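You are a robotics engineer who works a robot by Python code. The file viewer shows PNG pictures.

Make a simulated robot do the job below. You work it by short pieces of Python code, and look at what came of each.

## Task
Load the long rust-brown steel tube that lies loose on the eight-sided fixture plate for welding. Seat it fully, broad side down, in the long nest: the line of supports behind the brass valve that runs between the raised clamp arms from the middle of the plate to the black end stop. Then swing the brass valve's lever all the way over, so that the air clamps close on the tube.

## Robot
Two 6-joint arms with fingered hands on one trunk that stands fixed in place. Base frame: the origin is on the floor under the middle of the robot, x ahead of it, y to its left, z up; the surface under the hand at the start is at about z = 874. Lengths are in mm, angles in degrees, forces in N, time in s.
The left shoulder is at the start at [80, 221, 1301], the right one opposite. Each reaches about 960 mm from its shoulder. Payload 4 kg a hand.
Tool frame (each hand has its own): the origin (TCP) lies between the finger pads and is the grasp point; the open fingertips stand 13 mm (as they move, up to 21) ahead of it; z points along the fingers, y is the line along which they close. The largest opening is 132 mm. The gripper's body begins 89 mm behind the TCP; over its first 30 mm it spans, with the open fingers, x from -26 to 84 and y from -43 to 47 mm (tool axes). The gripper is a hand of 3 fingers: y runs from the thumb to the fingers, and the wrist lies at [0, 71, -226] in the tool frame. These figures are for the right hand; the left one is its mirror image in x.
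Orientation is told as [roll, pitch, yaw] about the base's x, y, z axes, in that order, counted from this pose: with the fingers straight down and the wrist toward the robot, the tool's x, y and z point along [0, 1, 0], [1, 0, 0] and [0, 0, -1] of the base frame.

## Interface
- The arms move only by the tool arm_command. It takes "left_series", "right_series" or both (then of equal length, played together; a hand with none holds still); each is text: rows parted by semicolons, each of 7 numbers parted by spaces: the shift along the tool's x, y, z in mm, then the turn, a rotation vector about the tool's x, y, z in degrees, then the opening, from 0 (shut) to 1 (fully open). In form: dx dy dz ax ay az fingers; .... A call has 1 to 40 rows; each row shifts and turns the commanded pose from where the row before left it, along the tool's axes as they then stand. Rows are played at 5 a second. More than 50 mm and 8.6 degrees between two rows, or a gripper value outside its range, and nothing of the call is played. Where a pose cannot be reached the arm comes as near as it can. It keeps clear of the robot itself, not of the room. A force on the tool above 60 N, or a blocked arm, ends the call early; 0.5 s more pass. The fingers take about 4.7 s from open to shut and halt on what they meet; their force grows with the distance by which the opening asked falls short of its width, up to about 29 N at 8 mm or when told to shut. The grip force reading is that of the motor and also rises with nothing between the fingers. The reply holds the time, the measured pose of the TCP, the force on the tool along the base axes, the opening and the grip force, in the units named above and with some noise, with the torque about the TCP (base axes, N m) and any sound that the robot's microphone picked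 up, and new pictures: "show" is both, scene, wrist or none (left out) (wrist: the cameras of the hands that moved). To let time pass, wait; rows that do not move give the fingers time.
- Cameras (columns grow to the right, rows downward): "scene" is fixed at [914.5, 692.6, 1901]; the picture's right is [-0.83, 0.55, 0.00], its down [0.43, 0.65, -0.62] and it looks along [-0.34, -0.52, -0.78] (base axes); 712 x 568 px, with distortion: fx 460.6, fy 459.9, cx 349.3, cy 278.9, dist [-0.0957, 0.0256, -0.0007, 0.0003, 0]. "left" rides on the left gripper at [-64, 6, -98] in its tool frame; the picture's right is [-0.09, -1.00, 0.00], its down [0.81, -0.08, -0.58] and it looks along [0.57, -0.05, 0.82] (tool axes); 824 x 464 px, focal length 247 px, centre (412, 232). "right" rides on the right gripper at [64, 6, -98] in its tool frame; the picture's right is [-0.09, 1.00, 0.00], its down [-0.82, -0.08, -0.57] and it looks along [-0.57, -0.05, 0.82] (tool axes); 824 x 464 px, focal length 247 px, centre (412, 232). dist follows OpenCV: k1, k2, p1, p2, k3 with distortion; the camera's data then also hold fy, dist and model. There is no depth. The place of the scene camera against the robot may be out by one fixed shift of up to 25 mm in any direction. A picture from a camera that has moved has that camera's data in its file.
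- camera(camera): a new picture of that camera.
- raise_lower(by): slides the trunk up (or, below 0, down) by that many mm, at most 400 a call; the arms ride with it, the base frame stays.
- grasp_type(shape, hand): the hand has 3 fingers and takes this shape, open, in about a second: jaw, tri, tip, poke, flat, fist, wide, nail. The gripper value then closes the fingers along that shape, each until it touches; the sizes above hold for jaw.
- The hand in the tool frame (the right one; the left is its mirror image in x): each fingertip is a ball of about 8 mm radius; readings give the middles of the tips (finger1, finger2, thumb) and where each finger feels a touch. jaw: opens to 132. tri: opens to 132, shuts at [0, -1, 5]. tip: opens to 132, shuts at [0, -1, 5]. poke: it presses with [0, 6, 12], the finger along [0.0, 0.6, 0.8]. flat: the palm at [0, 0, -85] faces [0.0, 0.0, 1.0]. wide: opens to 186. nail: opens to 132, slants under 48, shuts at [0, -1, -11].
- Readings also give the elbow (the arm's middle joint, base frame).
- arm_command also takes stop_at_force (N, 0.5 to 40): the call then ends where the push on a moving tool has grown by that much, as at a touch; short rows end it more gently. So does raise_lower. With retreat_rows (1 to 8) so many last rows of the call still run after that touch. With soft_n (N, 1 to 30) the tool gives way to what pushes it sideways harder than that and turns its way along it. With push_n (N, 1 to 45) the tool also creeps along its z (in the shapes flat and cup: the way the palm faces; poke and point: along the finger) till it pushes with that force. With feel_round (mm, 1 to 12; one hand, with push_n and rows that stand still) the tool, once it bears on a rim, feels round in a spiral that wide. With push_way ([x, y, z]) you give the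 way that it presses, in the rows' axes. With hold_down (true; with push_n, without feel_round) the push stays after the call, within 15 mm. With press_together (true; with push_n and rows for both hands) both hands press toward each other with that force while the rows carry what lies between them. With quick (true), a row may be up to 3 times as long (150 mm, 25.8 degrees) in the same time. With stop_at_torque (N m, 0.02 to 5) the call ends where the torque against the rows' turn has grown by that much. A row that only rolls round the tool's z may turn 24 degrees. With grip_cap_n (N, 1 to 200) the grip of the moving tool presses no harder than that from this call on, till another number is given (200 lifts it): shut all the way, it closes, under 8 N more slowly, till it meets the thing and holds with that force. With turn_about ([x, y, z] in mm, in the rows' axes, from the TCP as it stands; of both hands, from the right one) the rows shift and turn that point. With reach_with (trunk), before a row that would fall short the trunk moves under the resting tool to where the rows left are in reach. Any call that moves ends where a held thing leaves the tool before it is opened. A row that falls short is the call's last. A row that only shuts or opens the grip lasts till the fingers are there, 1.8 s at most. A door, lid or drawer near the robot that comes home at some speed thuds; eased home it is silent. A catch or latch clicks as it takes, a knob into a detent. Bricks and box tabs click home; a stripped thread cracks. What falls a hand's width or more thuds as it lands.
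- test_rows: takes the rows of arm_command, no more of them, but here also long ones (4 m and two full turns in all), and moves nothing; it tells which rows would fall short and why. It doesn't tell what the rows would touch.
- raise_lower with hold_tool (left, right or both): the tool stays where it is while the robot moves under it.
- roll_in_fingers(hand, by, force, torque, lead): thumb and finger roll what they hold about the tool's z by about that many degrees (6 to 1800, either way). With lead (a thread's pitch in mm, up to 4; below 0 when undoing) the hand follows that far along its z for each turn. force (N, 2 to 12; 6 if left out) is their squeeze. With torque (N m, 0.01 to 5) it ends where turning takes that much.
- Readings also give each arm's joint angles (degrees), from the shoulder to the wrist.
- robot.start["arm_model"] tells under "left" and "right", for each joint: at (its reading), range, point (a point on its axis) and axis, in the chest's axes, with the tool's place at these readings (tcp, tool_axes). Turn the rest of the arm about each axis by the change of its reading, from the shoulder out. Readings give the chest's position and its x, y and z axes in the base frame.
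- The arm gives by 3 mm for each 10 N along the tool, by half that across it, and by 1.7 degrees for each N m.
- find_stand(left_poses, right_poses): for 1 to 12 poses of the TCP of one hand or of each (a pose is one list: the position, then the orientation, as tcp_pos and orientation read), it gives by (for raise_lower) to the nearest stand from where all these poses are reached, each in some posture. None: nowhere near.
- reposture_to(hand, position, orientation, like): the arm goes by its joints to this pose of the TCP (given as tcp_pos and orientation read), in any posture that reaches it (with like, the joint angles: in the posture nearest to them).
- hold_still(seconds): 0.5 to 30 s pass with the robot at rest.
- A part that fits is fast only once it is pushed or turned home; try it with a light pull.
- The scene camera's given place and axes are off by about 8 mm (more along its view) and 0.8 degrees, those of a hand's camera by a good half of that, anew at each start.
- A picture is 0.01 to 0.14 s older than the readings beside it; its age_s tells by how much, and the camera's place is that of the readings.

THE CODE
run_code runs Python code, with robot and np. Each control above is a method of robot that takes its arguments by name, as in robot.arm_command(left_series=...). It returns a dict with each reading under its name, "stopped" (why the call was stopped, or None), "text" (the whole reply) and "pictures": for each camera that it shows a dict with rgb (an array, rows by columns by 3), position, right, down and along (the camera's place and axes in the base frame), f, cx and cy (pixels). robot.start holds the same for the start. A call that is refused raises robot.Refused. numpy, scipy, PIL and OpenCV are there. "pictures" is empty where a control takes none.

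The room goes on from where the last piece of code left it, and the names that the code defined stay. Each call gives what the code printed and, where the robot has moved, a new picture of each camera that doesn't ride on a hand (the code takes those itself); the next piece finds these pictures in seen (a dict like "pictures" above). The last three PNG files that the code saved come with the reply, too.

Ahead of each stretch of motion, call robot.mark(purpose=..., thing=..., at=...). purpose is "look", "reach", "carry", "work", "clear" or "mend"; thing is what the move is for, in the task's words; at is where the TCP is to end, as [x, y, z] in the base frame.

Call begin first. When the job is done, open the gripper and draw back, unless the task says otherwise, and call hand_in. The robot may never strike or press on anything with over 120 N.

Request:
begin()

```text
The code runs in /workdir/runs/start0.
time_s: 0.0
left_tcp_pos: [532.4, 686.9, 909.9]
left_orientation: [21.3, -19.5, -3.8]
left_ft_force: [-0.1, 0.0, -0.2]
left_moment: [0.0, -0.02, 0.0]
left_finger_gap: 131.9
left_grasp_force: 0.0
left_shape: jaw
left_fingertips: [[-12.2, 74.3, 4.9], [11.5, 73.7, 4.9], [0.1, -75.5, 3.5]]
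left_joint angles: [41.0, 37.2, 0.0, 77.7, -30.4, -115.3, -47.0]
left_elbow: [272.6, 389.7, 1027.0]
right_tcp_pos: [267.6, -208.6, 1340.1]
right_orientation: [0.0, 0.0, 0.0]
right_ft_force: [-0.8, -0.8, -0.3]
right_moment: [0.0, 0.02, 0.02]
right_finger_gap: 132.2
right_grasp_force: 0.1
right_shape: jaw
right_fingertips: [[12.4, 74.4, 5.4], [-11.3, 74.0, 4.3], [-0.1, -75.4, 3.8]]
right_joint angles: [-2.3, 75.6, 0.0, 130.9, -1.6, 113.7, 1.1]
right_elbow: [454.4, -205.6, 1244.4]
trunk travel left (down, up): [-553.0, 287.0]
chest position: [3.4, 1.2, 1300.8]
chest axes: [[1.0, -0.0002, -0.0029], [0.0002, 1.0, -0.0011], [0.0029, 0.0011, 1.0]]
at 0 s; pictures: scene
```

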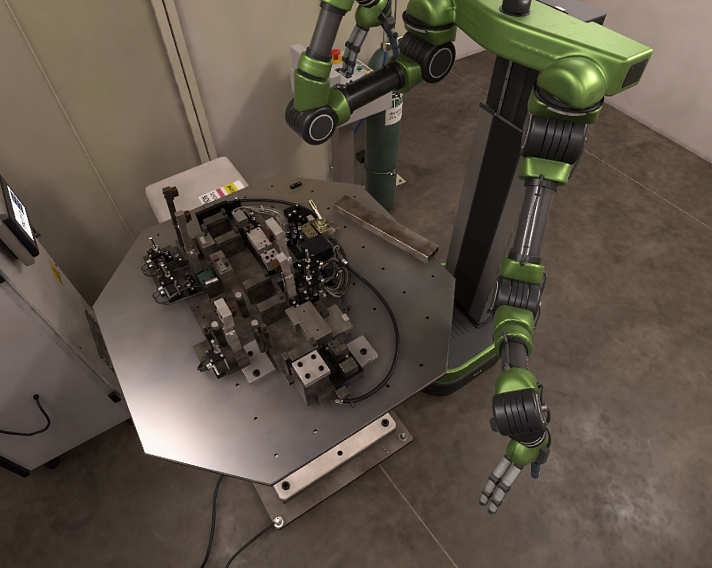

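```python
from PIL import Image
import cv2
print(robot.start.keys())
print(robot.start['arm_model'])
P={}
for c in ['scene','left','right']:
    r=robot.camera(camera=c)
    p=r['pictures'][c]; P[c]=p
    print(c,{k:v for k,v in p.items() if k!='rgb'})
    Image.fromarray(p['rgb']).save(c+'.png')
im=Image.fromarray(P['scene']['rgb']).crop((120,160,460,420)).resize((1360,1040),Image.LANCZOS); im.save('scene.png')
```

```text
dict_keys(['stopped', 'text', 'time_s', 'left_tcp_pos', 'left_orientation', 'left_ft_force', 'left_moment', 'left_finger_gap', 'left_grasp_force', 'left_shape', 'left_fingertips', 'left_joint angles', 'left_elbow', 'right_tcp_pos', 'right_orientation', 'right_ft_force', 'right_moment', 'right_finger_gap', 'right_grasp_force', 'right_shape', 'right_fingertips', 'right_joint angles', 'right_elbow', 'trunk travel left (down, up)', 'chest position', 'chest axes', 'pictures', 'arm_model'])
{'left': {'at': [41.01, 37.17, 0.0, 77.68, -30.37, -115.35, -47.01], 'range': [[-107.0, 107.0], [-66.0, 124.0], [0.0, 0.0], [2.0, 147.0], [-164.0, 164.0], [-115.0, 115.0], [-172.0, 172.0]], 'point': [[75.9, 219.2, 104.2], [76.2, 219.3, 0.6], [127.7, 264.1, -88.8], [270.8, 388.2, -274.5], [357.7, 463.8, -262.6], [516.7, 602.1, -164.2], [492.7, 623.5, -226.4]], 'axis': [[-0.0029, -0.0011, 1.0], [0.6561, -0.7546, 0.0011], [0.0, 0.0, 0.0], [0.6561, -0.7546, 0.0011], [-0.6835, -0.5949, -0.423], [0.7278, -0.5111, -0.4572], [0.343, -0.306, 0.8881]], 'slides': [False, False, False, False, False, False, False], 'tcp': [527.0, 684.7, -385.5], 'tool_axes': [[-0.0619, 0.936, 0.3464], [0.9385, -0.0636, 0.3394], [0.3397, 0.3461, -0.8745]]}, 'right': {'at': [-2.29, 75.55, 0.0, 130.9, -1.62, 113.69, 1.1], 'range': [[-107.0, 107.0], [-66.0, 124.0], [0.0, 0.0], [2.0, 147.0], [-164.0, 164.0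], [-115.0, 115.0], [-172.0, 172.0]], 'point': [[75.9, -222.4, 103.7], [76.2, -222.3, 0.1], [185.1, -217.9, -27.6], [448.7, -207.4, -55.6], [433.6, -208.1, 59.2], [329.4, -212.5, 267.2], [284.7, -212.4, 213.3]], 'axis': [[0.0029, 0.0011, -1.0], [0.0399, -0.9992, -0.001], [0.0, 0.0, 0.0], [0.0399, -0.9992, -0.001], [-0.4477, -0.0188, 0.894], [0.0146, -0.9998, -0.0137], [-0.6389, 0.0012, -0.7693]], 'slides': [False, False, False, False, False, False, False], 'tcp': [259.9, -212.1, 41.2], 'tool_axes': [[0.0002, 1.0, 0.0014], [1.0, -0.0002, 0.0051], [0.0051, 0.0014, -1.0]]}}
scene {'position': array([ 914.5,  692.6, 1901. ]), 'right': array([-0.8338,  0.5521,  0.    ]), 'down': array([ 0.433 ,  0.6539, -0.6204]), 'along': array([-0.3425, -0.5173, -0.7843]), 'f': 460.6, 'cx': 349.3, 'cy': 278.9, 'fy': 459.9, 'dist': array([-0.0957,  0.0256, -0.0007,  0.0003,  0.    ]), 'model': 'radial', 'age_s': 0.042}
left {'position': array([508.3, 593.1, 975.5]), 'right': array([-0.9304, -0.0257, -0.3659]), 'down': array([-0.3141,  0.5711,  0.7584]), 'along': array([ 0.1894,  0.8205, -0.5394]), 'f': 247.1, 'cx': 412.0, 'cy': 232.0, 'age_s': 0.03}
right {'position': array([ 273.9, -145.4, 1438.9]), 'right': array([ 9.957e-01, -9.340e-02,  4.000e-04]), 'down': array([-0.0766, -0.8143,  0.5754]), 'along': array([-0.0534, -0.5729, -0.8179]), 'f': 247.1, 'cx': 412.0, 'cy': 232.0, 'age_s': 0.042}
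at 0 s; pictures: left.png, right.png, scene.png
```

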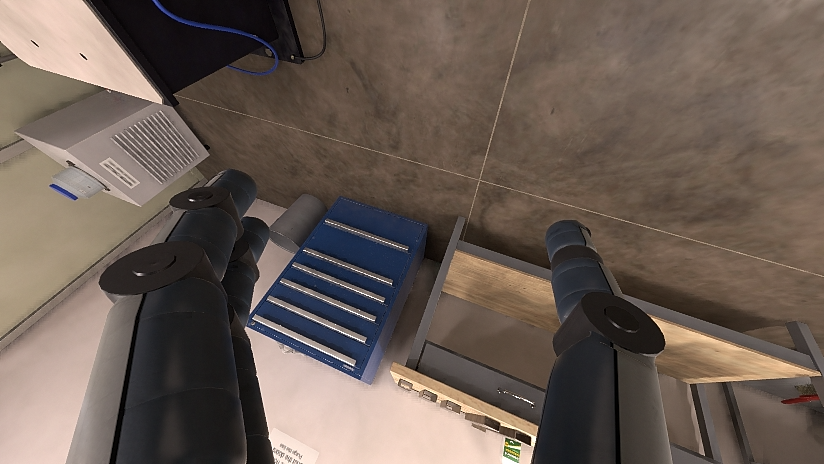

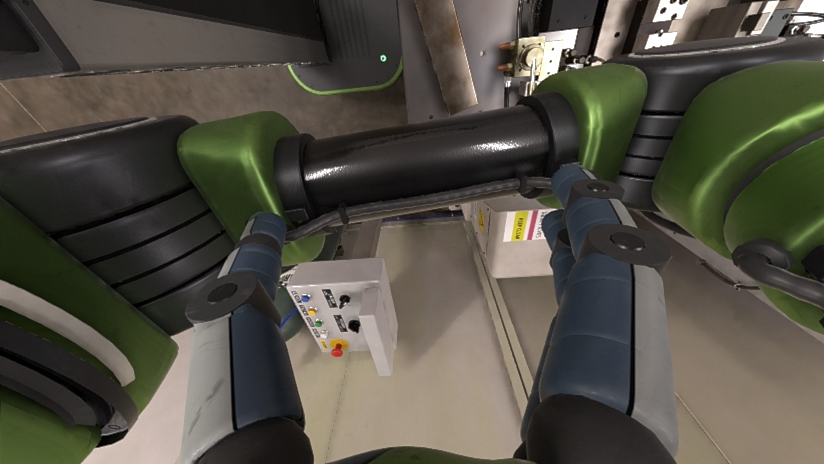

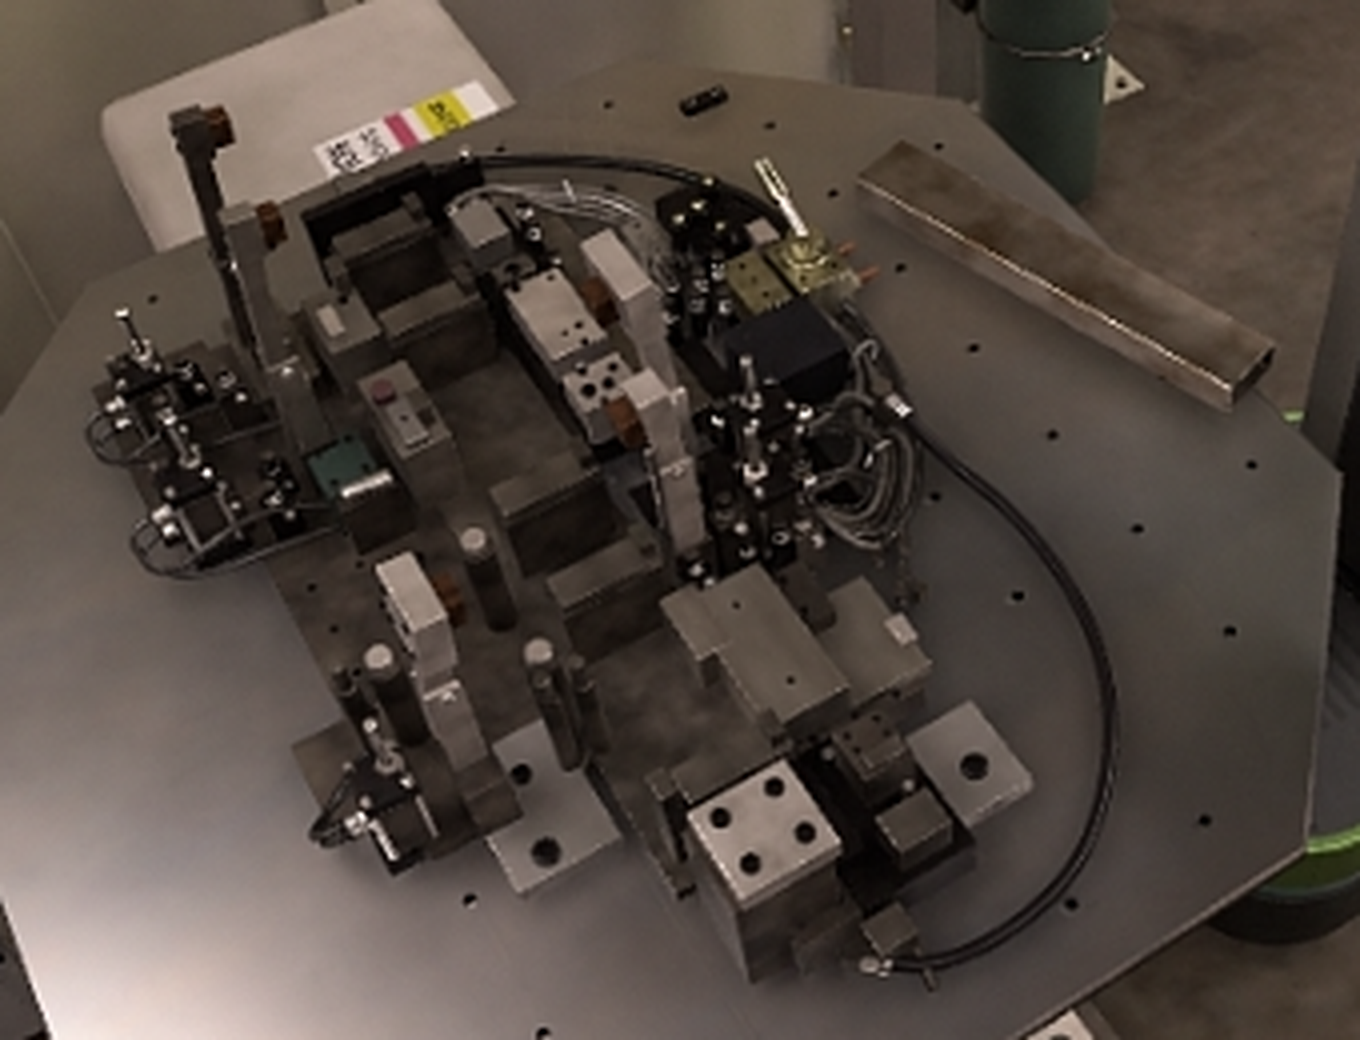

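```python
from scipy.spatial.transform import Rotation as Rot
def ray(p,u,v):
    if 'dist' in p:
        K=np.array([[p['f'],0,p['cx']],[0,p.get('fy',p['f']),p['cy']],[0,0,1.]])
        x,y=cv2.undistortPoints(np.array([[[u,v]]],float),K,np.array(p['dist'],float))[0,0]
    else:
        x=(u-p['cx'])/p['f']; y=(v-p['cy'])/p['f']
    d=x*np.array(p['right'])+y*np.array(p['down'])+np.array(p['along'])
    return np.array(p['position'],float),d/np.linalg.norm(d)
def onz(p,u,v,z):
    o,d=ray(p,u,v); return o+d*(z-o[2])/d[2]
def proj(p,X):
    X=np.atleast_2d(np.array(X,float))-np.array(p['position'])
    c=np.stack([X@np.array(p['right']),X@np.array(p['down']),X@np.array(p['along'])],1)
    K=np.array([[p['f'],0,p['cx']],[0,p.get('fy',p['f']),p['cy']],[0,0,1.]])
    return cv2.projectPoints(c,np.zeros(3),np.zeros(3),K,np.array(p.get('dist',np.zeros(5)),float))[0][:,0]
def tri(obs):
    A=np.zeros((3,3));b=np.zeros(3);rs=[ray(*o) for o in obs]
    for o,d in rs:
        M=np.eye(3)-np.outer(d,d);A+=M;b+=M@o
    X=np.linalg.solve(A,b)
    return X.round(1),[round(float(np.linalg.norm(np.cross(X-o,d))),1) for o,d in rs]
def avg(c,n=8):
    ps=[robot.camera(camera=c)['pictures'][c] for i in range(n)]
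    p=dict(ps[-1]); p['rgb']=np.mean([q['rgb'].astype(float) for q in ps],0).round().astype(np.uint8)
    for k in ['position','right','down','along']: p[k]=np.mean([q[k] for q in ps],0)
    return p
from PIL import ImageDraw
def crop(p,box,s,name,gamma=1.0,grid=10,pts=None):
    a=(255*(p['rgb']/255.)**gamma).astype(np.uint8)
    im=Image.fromarray(a).crop(box).resize(((box[2]-box[0])*s,(box[3]-box[1])*s),Image.BICUBIC)
    d=ImageDraw.Draw(im)
    for u in range(-(-box[0]//grid)*grid,box[2],grid):
        x=(u-box[0]+.5)*s; d.line([(x,0),(x,8)],fill=(255,255,0)); d.text((x+2,8),str(u),fill=(255,255,0))
    for v in range(-(-box[1]//grid)*grid,box[3],grid):
        y=(v-box[1]+.5)*s; d.line([(0,y),(8,y)],fill=(255,255,0)); d.text((10,y-5),str(v),fill=(255,255,0))
    if pts is not None:
        for poly in pts:
            q=[((u-box[0]+.5)*s,(v-box[1]+.5)*s) for u,v in proj(p,poly)]
            if len(q)>1: d.line(q,fill=(0,255,0))
            else: d.ellipse([q[0][0]-3,q[0][1]-3,q[0][0]+3,q[0][1]+3],outline=(0,255,0))
    im.save(name)
S0=avg('scene',12); R0=avg('right',6)
crop(S0,(170,180,310,320),8,'a.png',0.65)
crop(S0,(290,180,450,280),8,'b.png',0.75)
crop(R0,(390,0,700,130),4,'c.png',0.8,20)
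for n,(u,v) in dict(t1=(335,205),t2=(346,195),t3=(438,247),t4=(428,257)).items(): print(n,onz(S0,u,v,900).round())
for n,(u,v) in dict(valve=(321,223),lev=(311,200),stop=(210,210),s1=(215,220),s2=(225,238),s3=(255,282),s4=(270,305)).items(): print(n,onz(S0,u,v,960).round())
```

```text
t1 [ 350. -243.  900.]
t2 [ 294. -264.  900.]
t3 [194.  77. 900.]
t4 [243.  91. 900.]
valve [ 458. -145.  960.]
lev [ 432. -246.  960.]
stop [ 706. -377.  960.]
s1 [ 710. -329.  960.]
s2 [ 715. -245.  960.]
s3 [714. -55. 960.]
s4 [715.  32. 960.]
at 0 s; pictures: a.png, b.png, c.png
```

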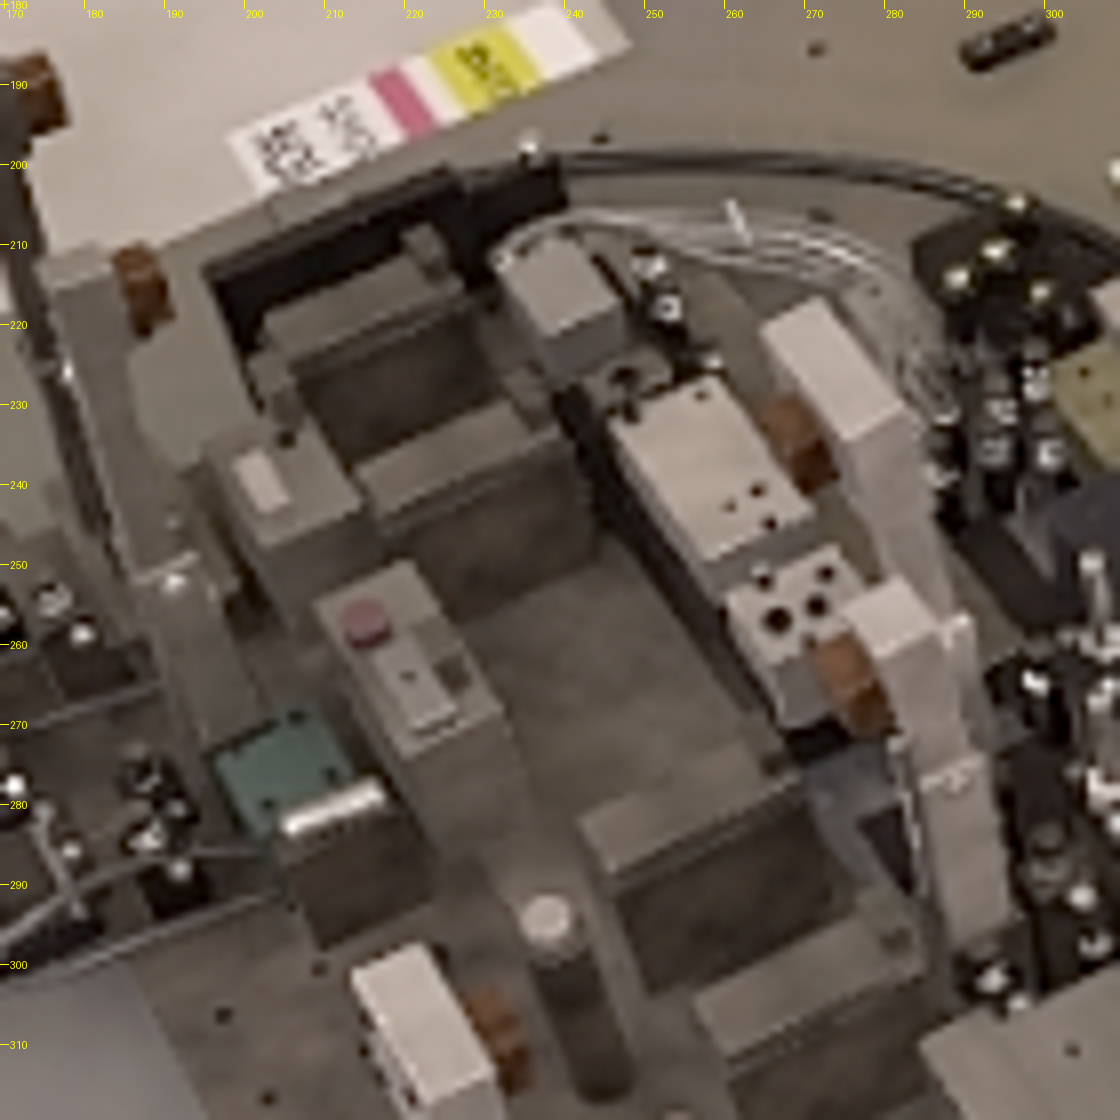

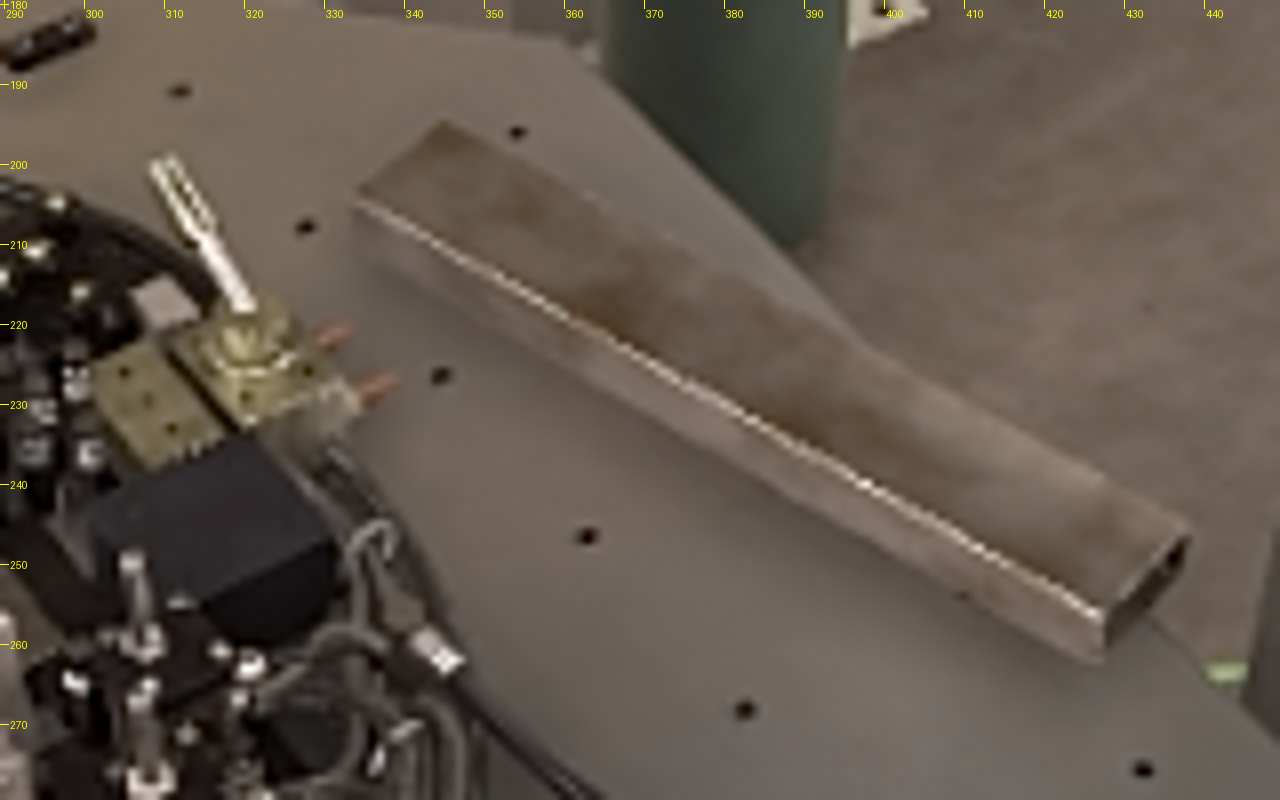

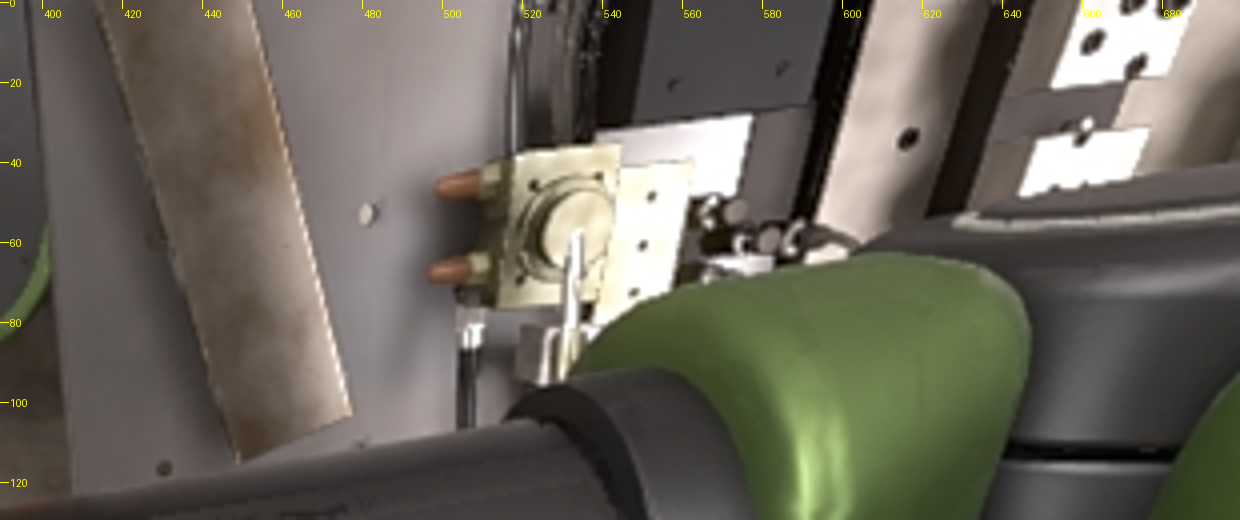

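```python
for n,a,b in [('tc1',(334.3,204),(477.5,103)),('tc2',(345,194.5),(449,115)),('h1',(344.6,226.4),(481.5,53)),('h2',(354,196),(430.5,116.5)),('h3',(327.7,207.7),(480,111)),('m1',(339,226.5),(498,46)),('m2',(333,220.5),(496,67.5)),('vh1',(311,233),(552.3,48.5)),('vh2',(305,226),(548,72.5)),('vs',(327.8,225.8),(523,45.7)),('vs2',(320.2,229),(539,43.6))]:
    print(n,tri([(S0,*a),(R0,*b)]))
# top-down ortho views
def ortho(p,z,xr,yr,s,name,gamma=0.7):
    xs=np.arange(xr[1],xr[0],-1/s); ys=np.arange(yr[1],yr[0],-1/s)
    Y,X=np.meshgrid(ys,xs); pts=np.stack([X.ravel(),Y.ravel(),np.full(X.size,z)],1)
    Xc=pts-np.array(p['position']); zc=Xc@p['along']; x=Xc@p['right']/zc; y=Xc@p['down']/zc
    if 'dist' in p:
        k1,k2,p1,p2,k3=p['dist']; r2=x*x+y*y; f=1+k1*r2+k2*r2*r2
        x,y=x*f+2*p1*x*y+p2*(r2+2*x*x), y*f+p1*(r2+2*y*y)+2*p2*x*y
    u=(x*p['f']+p['cx']).reshape(X.shape).astype(np.float32); v=(y*p.get('fy',p['f'])+p['cy']).reshape(X.shape).astype(np.float32)
    u[(zc<=0).reshape(X.shape)]=-10
    a=(255*(p['rgb']/255.)**gamma).astype(np.uint8)
    im=Image.fromarray(cv2.remap(a,u,v,cv2.INTER_CUBIC)); d=ImageDraw.Draw(im)
    g=50 if s<2.5 else 20
    for x in range(-(-xr[0]//g)*g,xr[1],g):
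        r=(xr[1]-x)*s; d.line([(0,r),(10,r)],fill=(255,255,0)); d.text((12,r-5),str(x),fill=(255,255,0))
        for y in range(-(-yr[0]//g)*g,yr[1],g):
            c=(yr[1]-y)*s; d.ellipse([c-1,r-1,c+1,r+1],fill=(0,255,255))
    for y in range(-(-yr[0]//g)*g,yr[1],g):
        c=(yr[1]-y)*s; d.line([(c,0),(c,10)],fill=(255,255,0)); d.text((c+2,10),str(y),fill=(255,255,0))
    im.save(name)
ortho(S0,900,(150,950),(-500,300),1.5,'a.png')
```

```text
tc1 (array([ 378.3, -215.4,  943.8]), [8.8, 8.8])
tc2 (array([ 328. , -231. ,  945.2]), [7.8, 7.8])
h1 (array([ 387.9, -143.6,  911.2]), [8.6, 8.6])
h2 (array([ 294.1, -233.9,  920.5]), [9.4, 9.4])
h3 (array([ 390.1, -234.1,  919.8]), [7.7, 7.7])
m1 (array([ 410.9, -137.1,  929. ]), [7.8, 7.8])
m2 (array([ 411.4, -167.3,  929.3]), [6.7, 6.7])
vh1 (array([ 496.9, -149.6,  940.1]), [6.2, 6.2])
vh2 (array([ 497.1, -182.6,  941.3]), [5.6, 5.6])
vs (array([ 445.6, -141. ,  948.1]), [7.0, 7.0])
vs2 (array([ 470.6, -141.1,  948.7]), [6.3, 6.3])
at 0 s; pictures: a.png
```

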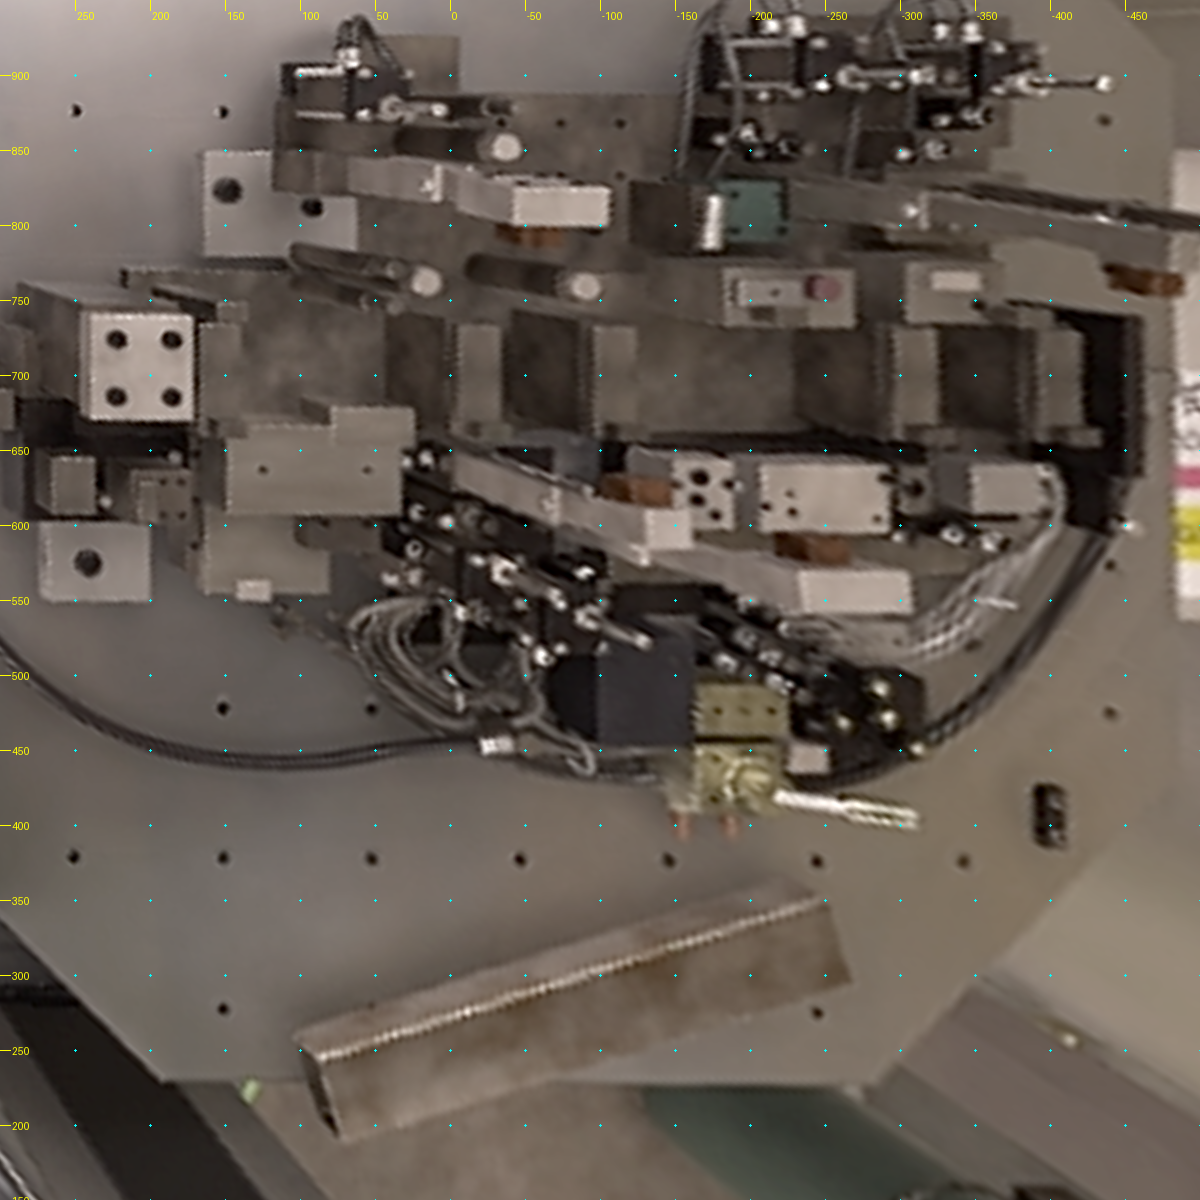

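```python
B0=np.array([[0,1,0],[1,0,0],[0,0,-1.]]).T
def Rm(o): return Rot.from_euler('xyz',o,degrees=True).as_matrix()@B0
st=robot.start
print(Rm(st['left_orientation']).T)
pts=[]
for h in ['left','right']:
    for t in st[h+'_fingertips']:
        X=np.array(st[h+'_tcp_pos'])+Rm(st[h+'_orientation'])@np.array(t); pts.append([X]); print(h,X.round(),proj(S0,X))
crop(S0,(460,420,570,530),8,'a.png',0.6,pts=pts)
crop(S0,(310,0,430,110),8,'b.png',0.6,pts=pts)
for z in [874,890,900]:
    print(z,[onz(R0,*b,z).round(1) for b in [(481.5,53),(480,111),(430.5,116.5)]],[onz(S0,*b,z).round(1) for b in [(344.6,226.4),(327.7,207.7),(354,196)]])
```

```text
[[-0.05924236  0.93767897  0.34241568]
 [ 0.94056906 -0.06247253  0.33380686]
 [ 0.33439524  0.3418411  -0.87825081]]
left [605. 672. 926.] [[474.63092245 510.21637611]]
left [603. 695. 934.] [[483.93661542 518.65028374]]
left [463. 693. 882.] [[525.53002032 482.64479704]]
right [ 342. -196. 1335.] [[343.82617584  82.4052758 ]]
right [ 342. -220. 1336.] [[338.69676387  77.9494025 ]]
right [ 192. -209. 1336.] [[390.15804831  63.88727051]]
874 [array([ 403. , -149.6,  874. ]), array([ 406.5, -248.1,  874. ]), array([ 303.5, -249. ,  874. ])] [array([ 362.5, -167.8,  874. ]), array([ 361.5, -269.7,  874. ]), array([ 258.6, -269.7,  874. ])]
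890 [array([ 399.3, -149.5,  890. ]), array([ 402.8, -245.2,  890. ]), array([ 302.7, -246. ,  890. ])] [array([ 371.1, -154.4,  890. ]), array([ 370.1, -254.7,  890. ]), array([ 268.8, -254.8,  890. ])]
900 [array([ 397.1, -149.5,  900. ]), array([ 400.4, -243.4,  900. ]), array([ 302.1, -244.2,  900. ])] [array([ 376.5, -146. ,  900. ]), array([ 375.5, -245.4,  900. ]), array([ 275.2, -245.4,  900. ])]
at 0 s; pictures: a.png, b.png
```

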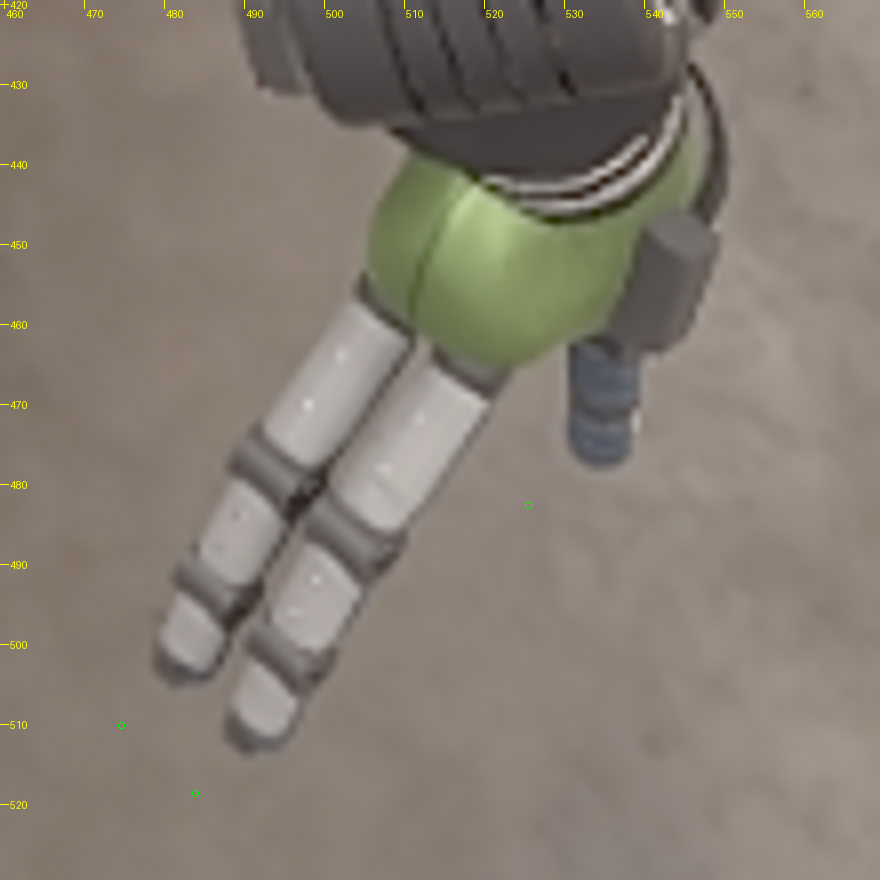

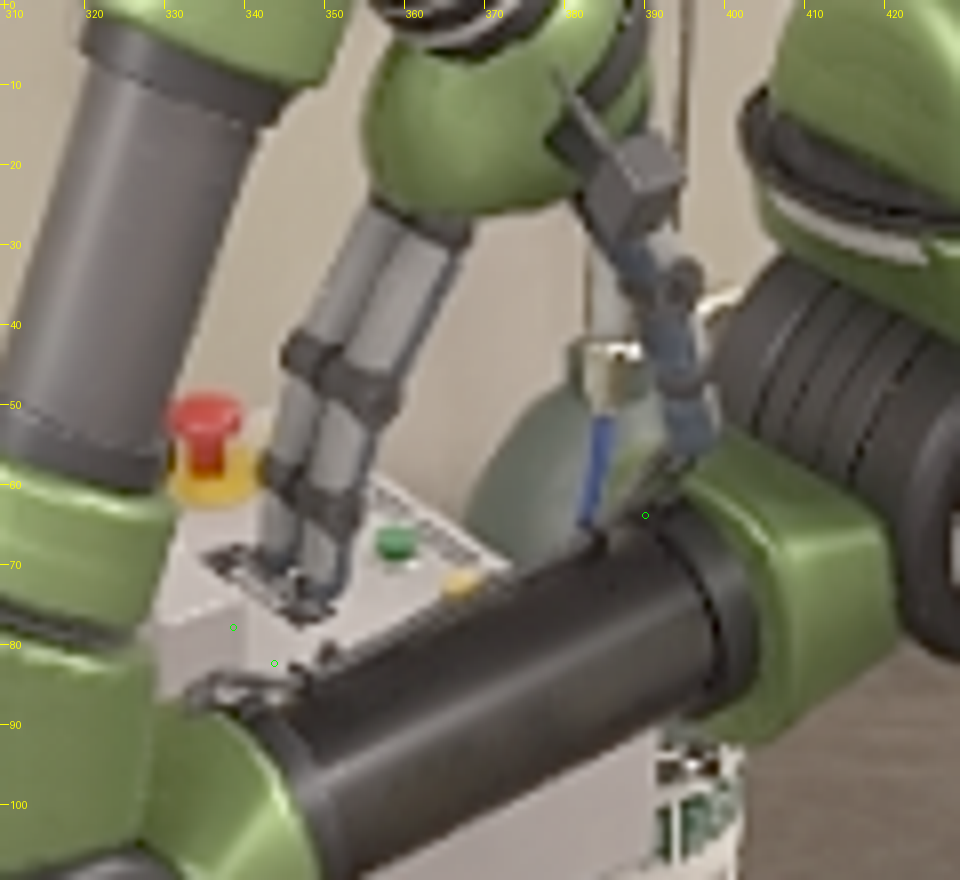

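```python
from scipy.optimize import least_squares
def adj(p,x):
    q=dict(p); R=Rot.from_rotvec(np.radians(x[3:6])).as_matrix()
    q['position']=np.array(p['position'])+x[:3]
    for k in ['right','down','along']: q[k]=R@np.array(p[k])
    return q
tipX=np.array([p[0] for p in pts]); tipuv=np.array([(483,501),(492,509.8),(534.3,474.3),(350,71.5),(345,67.3),(395.5,54)])
pairs=[('tc1',(334.3,204),(477.5,103)),('tc2',(345,194.5),(449,115)),('h1',(344.6,226.4),(481.5,53)),('h2',(354,196),(430.5,116.5)),('h3',(327.7,207.7),(480,111)),('m1',(339,226.5),(498,46)),('m2',(333,220.5),(496,67.5)),('vh1',(311,233),(552.3,48.5)),('vh2',(305,226),(548,72.5)),('vs',(327.8,225.8),(523,45.7)),('vs2',(320.2,229),(539,43.6))]
X0=np.array([tri([(S0,*a),(R0,*b)])[0] for n,a,b in pairs])
def res(x):
    s=adj(S0,x[:6]); r=adj(R0,x[6:12]); X=x[12:].reshape(-1,3)
    return np.concatenate([((proj(s,tipX)-tipuv)/0.8).ravel(),((proj(s,X)-[p[1] for p in pairs])/0.6).ravel(),((proj(r,X)-[p[2] for p in pairs])/0.6).ravel(),x[:3]/15,x[3:6]/0.6,x[6:9]/3,x[9:12]/0.35,(X[2:5,2]-X[2:5,2].mean())/0.5])
f=least_squares(res,np.concatenate([np.zeros(12),X0.ravel()]))
print(f.x[:12].round(2),f.cost)
for p,X in zip(pairs,f.x[12:].reshape(-1,3)): print(p[0],X.round(1))
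S1=adj(S0,f.x[:6]); sx=f.x[:6].copy()
zt=f.x[12:].reshape(-1,3)[:2,2].mean()
for n,(u,v) in dict(t1=(334.3,204),t2=(345,194.5),t3=(438,245.3),t4=(427.5,257)).items(): print(n,onz(S1,u,v,zt).round())
ortho(S1,950,(150,950),(-500,300),1.5,'a.png')
```

```text
[  8.36   6.46 -16.34  -0.11  -0.59   0.32  -1.45   1.35  -0.44   0.22
   0.2   -0.13] 5.74580148318199
tc1 [ 388.7 -223.7  906.7]
tc2 [ 335.  -240.6  905.7]
h1 [ 398.4 -146.3  879.3]
h2 [ 299.5 -244.4  879.4]
h3 [ 400.8 -243.6  879.4]
m1 [ 422.5 -139.1  896.6]
m2 [ 422.7 -170.9  895.4]
vh1 [ 511.8 -151.5  909.7]
vh2 [ 512.  -186.4  909.6]
vs [ 458.7 -142.9  916.8]
vs2 [ 484.5 -142.7  918.1]
t1 [ 387. -222.  906.]
t2 [ 336. -241.  906.]
t3 [231.  90. 906.]
t4 [285. 108. 906.]
at 0 s; pictures: a.png
```

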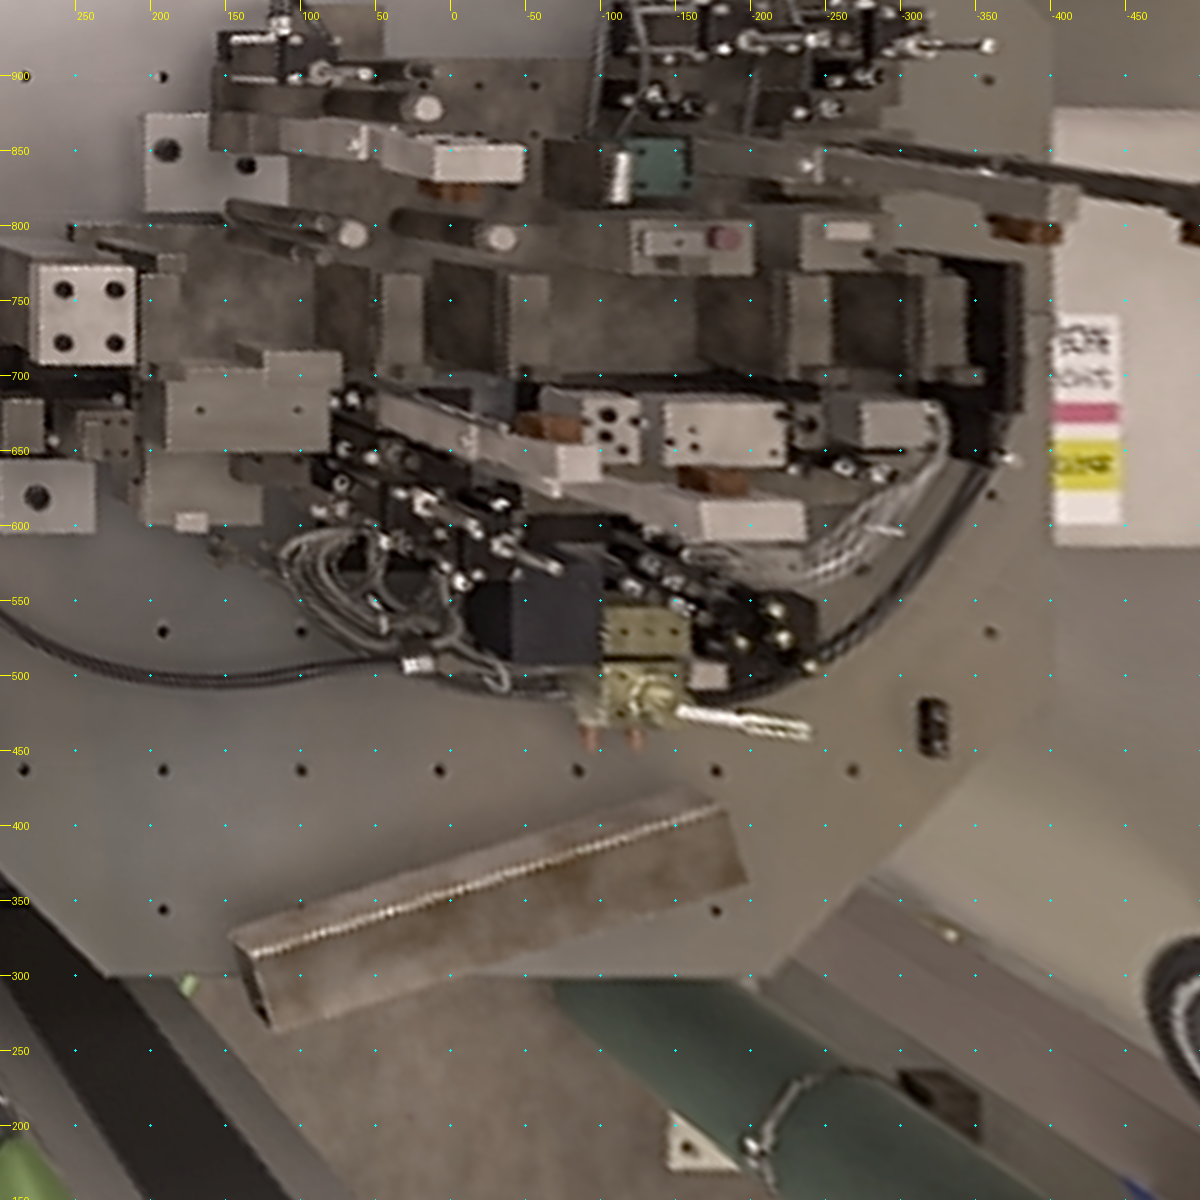

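```python
AM=st['arm_model']; CH0=np.array(st['chest position']); CA=np.array(st['chest axes']).T
def fk(h,q,dz=0,allp=False):
    m=AM[h]; R=np.eye(3); t=np.zeros(3); ps=[]
    for i in range(7):
        p=np.array(m['point'][i]); ps.append(R@p+t)
        a=np.array(m['axis'][i])
        if not a.any(): continue
        Ri=cv2.Rodrigues(a/np.linalg.norm(a)*np.radians(q[i]-m['at'][i]))[0]
        t=t+R@(p-Ri@p); R=R@Ri
    c=CH0+[0,0,dz]
    P=c+CA@(R@np.array(m['tcp'])+t); Rt=CA@R@np.array(m['tool_axes']).T
    if allp: return P,Rt,[c+CA@p for p in ps]
    return P,Rt
IDX=[0,1,3,4,5,6]
def ik(h,P,R,q0,dz=0,bound=True):
    rg=np.array(AM[h]['range'])[IDX]
    def r(x):
        q=np.zeros(7); q[IDX]=x; p,Rt=fk(h,q,dz)
        return np.concatenate([p-P,300*Rot.from_matrix(Rt@R.T).as_rotvec()])
    x0=np.array(q0,float)[IDX]
    if bound: f=least_squares(r,np.clip(x0,rg[:,0]+.01,rg[:,1]-.01),bounds=(rg[:,0],rg[:,1]),max_nfev=60)
    else: f=least_squares(r,x0,method='lm',max_nfev=300)
    q=np.zeros(7); q[IDX]=f.x
    return q,np.sqrt(2*f.cost)
def allik(h,P,R,dz=0):
    out=[]
    for q4,q5,q6 in [(0,-60,0),(0,-60,150),(170,60,0),(170,60,150),(0,60,0),(0,60,150),(170,-60,0),(90,-60,90)]:
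        q,e=ik(h,np.array(P,float),R,[0,40,0,70,q4,q5,q6],dz,False)
        q=(q+180)%360-180
        if e<1 and not any(np.abs(q-o).max()<2 for o in out): out.append(q)
    return out
def ok(h,q):
    rg=np.array(AM[h]['range'])[IDX]; return round(float(np.minimum(q[IDX]-rg[:,0],rg[:,1]-q[IDX]).min()),1)
np.set_printoptions(suppress=True,precision=2,linewidth=160)
for h in ['right','left']:
  for dz in [0,140,280]:
    for n,Pp,o in [('tube',(309,-68,890),(0,0,17.3)),('tube',(309,-68,890),(0,0,197.3)),('nest',(730,-165,955),(0,0,180))]:
        for q in allik(h,Pp,Rm(o),dz):
            if ok(h,q)>-15: print(h,dz,n,o,q.round(),ok(h,q),fk(h,q,dz,True)[2][3].round())
```

```text
right 0 tube (0, 0, 197.3) [ -39.  -18.    0.  147.  -14.  -90. -163.] 0.2 [  15. -274.  933.]
right 0 tube (0, 0, 197.3) [-39. -18.   0. 147. 166.  90.  17.] -2.1 [  15. -273.  933.]
right 0 nest (0, 0, 180) [  -6.   40.    0.   81.   -4.  -81. -175.] -3.2 [ 348. -195. 1037.]
right 0 nest (0, 0, 180) [ -6.  40.   0.  81. 176.  81.   5.] -12.4 [ 348. -195. 1037.]
right 140 tube (0, 0, 197.3) [ -39.  -27.    0.  127.  -16.  -64. -156.] 16.1 [ -24. -306. 1089.]
right 140 tube (0, 0, 197.3) [-39. -27.   0. 127. 164.  64.  24.] -0.5 [ -24. -306. 1089.]
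right 140 nest (0, 0, 180) [  -6.   34.    0.   68.   -4.  -62. -174.] -1.8 [ 318. -198. 1150.]
right 140 nest (0, 0, 180) [ -6.  34.   0.  68. 176.  62.   6.] -12.0 [ 318. -198. 1150.]
right 280 tube (0, 0, 17.3) [ -30.   -4.    0.   85.   10. -120.   15.] -5.3 [  90. -215. 1204.]
right 280 tube (0, 0, 17.3) [ -30.   -4.    0.   85. -170.  120. -165.] -6.3 [  90. -215. 1204.]
right 280 tube (0, 0, 197.3) [ -39.  -24.    0.  102.  -21.  -42. -147.] 25.0 [ -12. -296. 1223.]
right 280 tube (0, 0, 197.3) [-39. -24.   0. 102. 159.  42.  33.] 4.9 [ -12. -296. 1223.]
right 280 nest (0, 0, 180) [  -6.   39.    0.   35.   -6.  -34. -170.] 1.5 [ 343. -196. 1312.]
right 280 nest (0, 0, 180) [ -6.  39.   0.  35. 174.  34.  10.] -9.7 [ 343. -196. 1312.]
left 0 tube (0, 0, 197.3) [ -62.    3.    0.  126.  -44. -113. -124.] 1.7 [108. 167. 929.]
left 0 tube (0, 0, 197.3) [-62.   3.   0. 126. 136. 113.  56.] 1.7 [108. 167. 929.]
left 0 nest (0, 0, 180) [ -34.   63.    0.   35.  -23.  -66. -143.] 29.0 [ 373.   25. 1167.]
left 0 nest (0, 0, 180) [-34.  63.   0.  35. 157.  66.  37.] 7.0 [ 373.   25. 1167.]
left 0 nest (0, 0, 180) [-34.  85.   0. -11. 149.  44.  50.] -13.0 [ 393.   12. 1309.]
left 140 tube (0, 0, 17.3) [ -42.    3.    0.  101. -140.  120. -105.] -5.4 [ 123.  181. 1069.]
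left 140 tube (0, 0, 17.3) [ -42.    3.    0.  101.   40. -120.   75.] -5.4 [ 123.  181. 1069.]
left 140 tube (0, 0, 197.3) [ -62.   -4.    0.  109.  -39.  -95. -107.] 20.0 [  84.  213. 1064.]
left 140 tube (0, 0, 197.3) [-62.  -4.   0. 109. 141.  95.  73.] 20.0 [  84.  213. 1064.]
left 280 tube (0, 0, 17.3) [ -42.    5.    0.   76.   34. -101.   60.] 13.8 [ 131.  174. 1210.]
left 280 tube (0, 0, 17.3) [ -42.    5.    0.   76. -146.  101. -120.] 13.8 [ 131.  174. 1210.]
left 280 tube (0, 0, 197.3) [-62.  -3.   0.  85. -41. -77. -92.] 38.2 [  87.  206. 1204.]
left 280 tube (0, 0, 197.3) [-62.  -3.   0.  85. 139.  77.  88.] 24.5 [  87.  206. 1204.]
left 280 tube (0, 0, 197.3) [ 118.  -77.    0.   85. -109.   42. -169.] -11.0 [ 245.  -96. 1460.]
at 0 s; pictures: none, as the robot has not moved
```

```python
def Rg(yaw,lean=0,tilt=0): return Rm((0,0,yaw))@Rot.from_euler('y',lean,degrees=True).as_matrix()@Rot.from_euler('x',tilt,degrees=True).as_matrix()
for lean in [-8,-4,4,8]:
  print('lean',lean,Rg(180,lean)[:,2])
  for dz in [150,230]:
    for n,Pp,y in [('tube',(309,-68,890),197.3),('lift',(340,-100,1150),195),('over',(730,-168,1180),180),('nest',(730,-168,955),180)]:
        q,e=ik('right',np.array(Pp),Rg(y,lean),[-10,20,0,80,0,-60,-160],dz,False)
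        print(dz,n,q.round(),ok('right',q),round(e,1))
q0=np.array(st['right_joint angles'])
for dz in [200]:
  q1,e=ik('right',np.array((380,-90,1200)),Rg(197.3,0),[-10,20,0,80,0,-60,-160],dz,False)
  print(q1)
  for s in np.linspace(0,1,11):
    p,R,ps=fk('right',q0+(q1-q0)*s,dz,True); print(s.round(1),p.round(),R[:,2],(R@[-.57,-.05,.82]),ps[3].round(),ps[5].round())
```

```text
lean -8 [ 0.    0.14 -0.99]
150 tube [ -31.  -28.    0.  126.   -3.  -58. -163.] 9.1 0.0
150 lift [ -20.    0.    0.  156.    3. -115. -170.] -8.8 0.0
150 over [  -2.   45.    0.   85.    5.  -89. -173.] -1.2 0.0
150 nest [  -2.   33.    0.   67.    5.  -59. -176.] -4.0 0.0
230 tube [ -31.  -27.    0.  112.   -4.  -45. -162.] 10.2 0.0
230 lift [ -20.  -14.    0.  149.    3.  -94. -171.] -2.3 0.0
230 over [  -2.   39.    0.   81.    5.  -80. -174.] -2.0 0.0
230 nest [  -2.   34.    0.   52.    7.  -45. -178.] -5.9 0.0
lean -4 [ 0.    0.07 -1.  ]
150 tube [ -35.  -28.    0.  126.  -10.  -60. -159.] 13.2 0.0
150 lift [ -24.    1.    0.  156.   -3. -116. -172.] -8.6 0.0
150 over [  -4.   45.    0.   84.    1.  -90. -175.] -2.6 0.0
150 nest [  -4.   33.    0.   67.    1.  -60. -175.] -3.0 0.0
230 tube [ -35.  -27.    0.  112.  -12.  -47. -156.] 16.2 0.0
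230 lift [ -24.  -14.    0.  149.   -3.  -95. -171.] -2.2 0.0
230 over [  -4.   39.    0.   81.    1.  -80. -175.] -2.7 0.0
230 nest [  -4.   34.    0.   52.    1.  -46. -175.] -3.3 0.0
lean 4 [-0.   -0.07 -1.  ]
150 tube [ -43.  -26.    0.  125.  -21.  -65. -153.] 19.4 0.0
150 lift [ -32.    2.    0.  154.  -16. -117. -176.] -7.5 0.0
150 over [  -7.   46.    0.   84.   -7.  -90. -177.] -5.3 0.0
150 nest [  -7.   34.    0.   66.   -9.  -60. -173.] -1.1 0.0
230 tube [ -43.  -25.    0.  111.  -24.  -53. -147.] 25.3 0.0
230 lift [ -32.  -12.    0.  148.  -14.  -97. -171.] -1.2 0.0
230 over [  -7.   40.    0.   80.   -8.  -81. -176.] -4.1 0.0
230 nest [  -7.   35.    0.   50.  -10.  -46. -170.] 1.8 0.0
lean 8 [-0.   -0.14 -0.99]
150 tube [ -47.  -25.    0.  124.  -26.  -68. -150.] 21.5 0.0
150 lift [ -36.    2.    0.  154.  -22. -117. -179.] -6.8 0.0
150 over [  -8.   46.    0.   83.  -11.  -90. -179.] -6.7 0.0
150 nest [  -8.   34.    0.   65.  -13.  -60. -172.] -0.1 0.0
230 tube [ -47.  -24.    0.  110.  -29.  -56. -144.] 28.4 0.0
230 lift [ -36.  -12.    0.  147.  -19.  -98. -171.] -0.3 0.0
230 over [  -8.   40.    0.   80.  -12.  -80. -177.] -4.8 0.0
230 nest [  -8.   36.    0.   49.  -16.  -47. -168.] 4.3 0.0
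[ -25.33    6.13    0.    148.69   -5.67 -114.99 -176.25]
0.0 [ 263. -211. 1542.] [ 0.  0. -1.] [-0.05 -0.57 -0.82] [ 452. -206. 1444.] [ 333. -211. 1768.]
0.1 [ 182. -179. 1570.] [-0.49  0.17 -0.86] [-0.35 -0.41 -0.84] [ 442. -192. 1400.] [ 353. -199. 1732.]
0.2 [ 139. -153. 1644.] [-0.84  0.3  -0.44] [-0.71 -0.24 -0.66] [ 425. -179. 1357.] [ 367. -186. 1696.]
0.3 [ 157. -126. 1735.] [-0.91  0.41  0.1 ] [-0.96 -0.07 -0.25] [ 404. -169. 1316.] [ 376. -173. 1659.]
0.4 [ 239.  -95. 1800.] [-0.64  0.51  0.58] [-0.96  0.12  0.25] [ 377. -161. 1277.] [ 380. -160. 1621.]
0.5 [ 359.  -59. 1803.] [-0.14  0.63  0.77] [-0.66  0.35  0.66] [ 346. -156. 1242.] [ 379. -148. 1585.]
0.6 [ 475.  -24. 1730.] [0.37 0.72 0.59] [-0.19  0.6   0.78] [ 311. -154. 1211.] [ 373. -136. 1549.]
0.7 [ 547.   -1. 1595.] [0.68 0.73 0.13] [0.24 0.81 0.53] [ 273. -157. 1184.] [ 363. -127. 1515.]
0.8 [ 549.   -3. 1434.] [ 0.67  0.61 -0.42] [0.43 0.9  0.03] [ 233. -163. 1162.] [ 349. -119. 1483.]
0.9 [ 486.  -34. 1291.] [ 0.4   0.35 -0.85] [ 0.28  0.82 -0.5 ] [ 192. -174. 1144.] [ 332. -114. 1453.]
1.0 [ 380.  -90. 1200.] [ 0. -0. -1.] [-0.12  0.56 -0.82] [ 150. -188. 1132.] [ 312. -111. 1426.]
at 0 s; pictures: none, as the robot has not moved
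```

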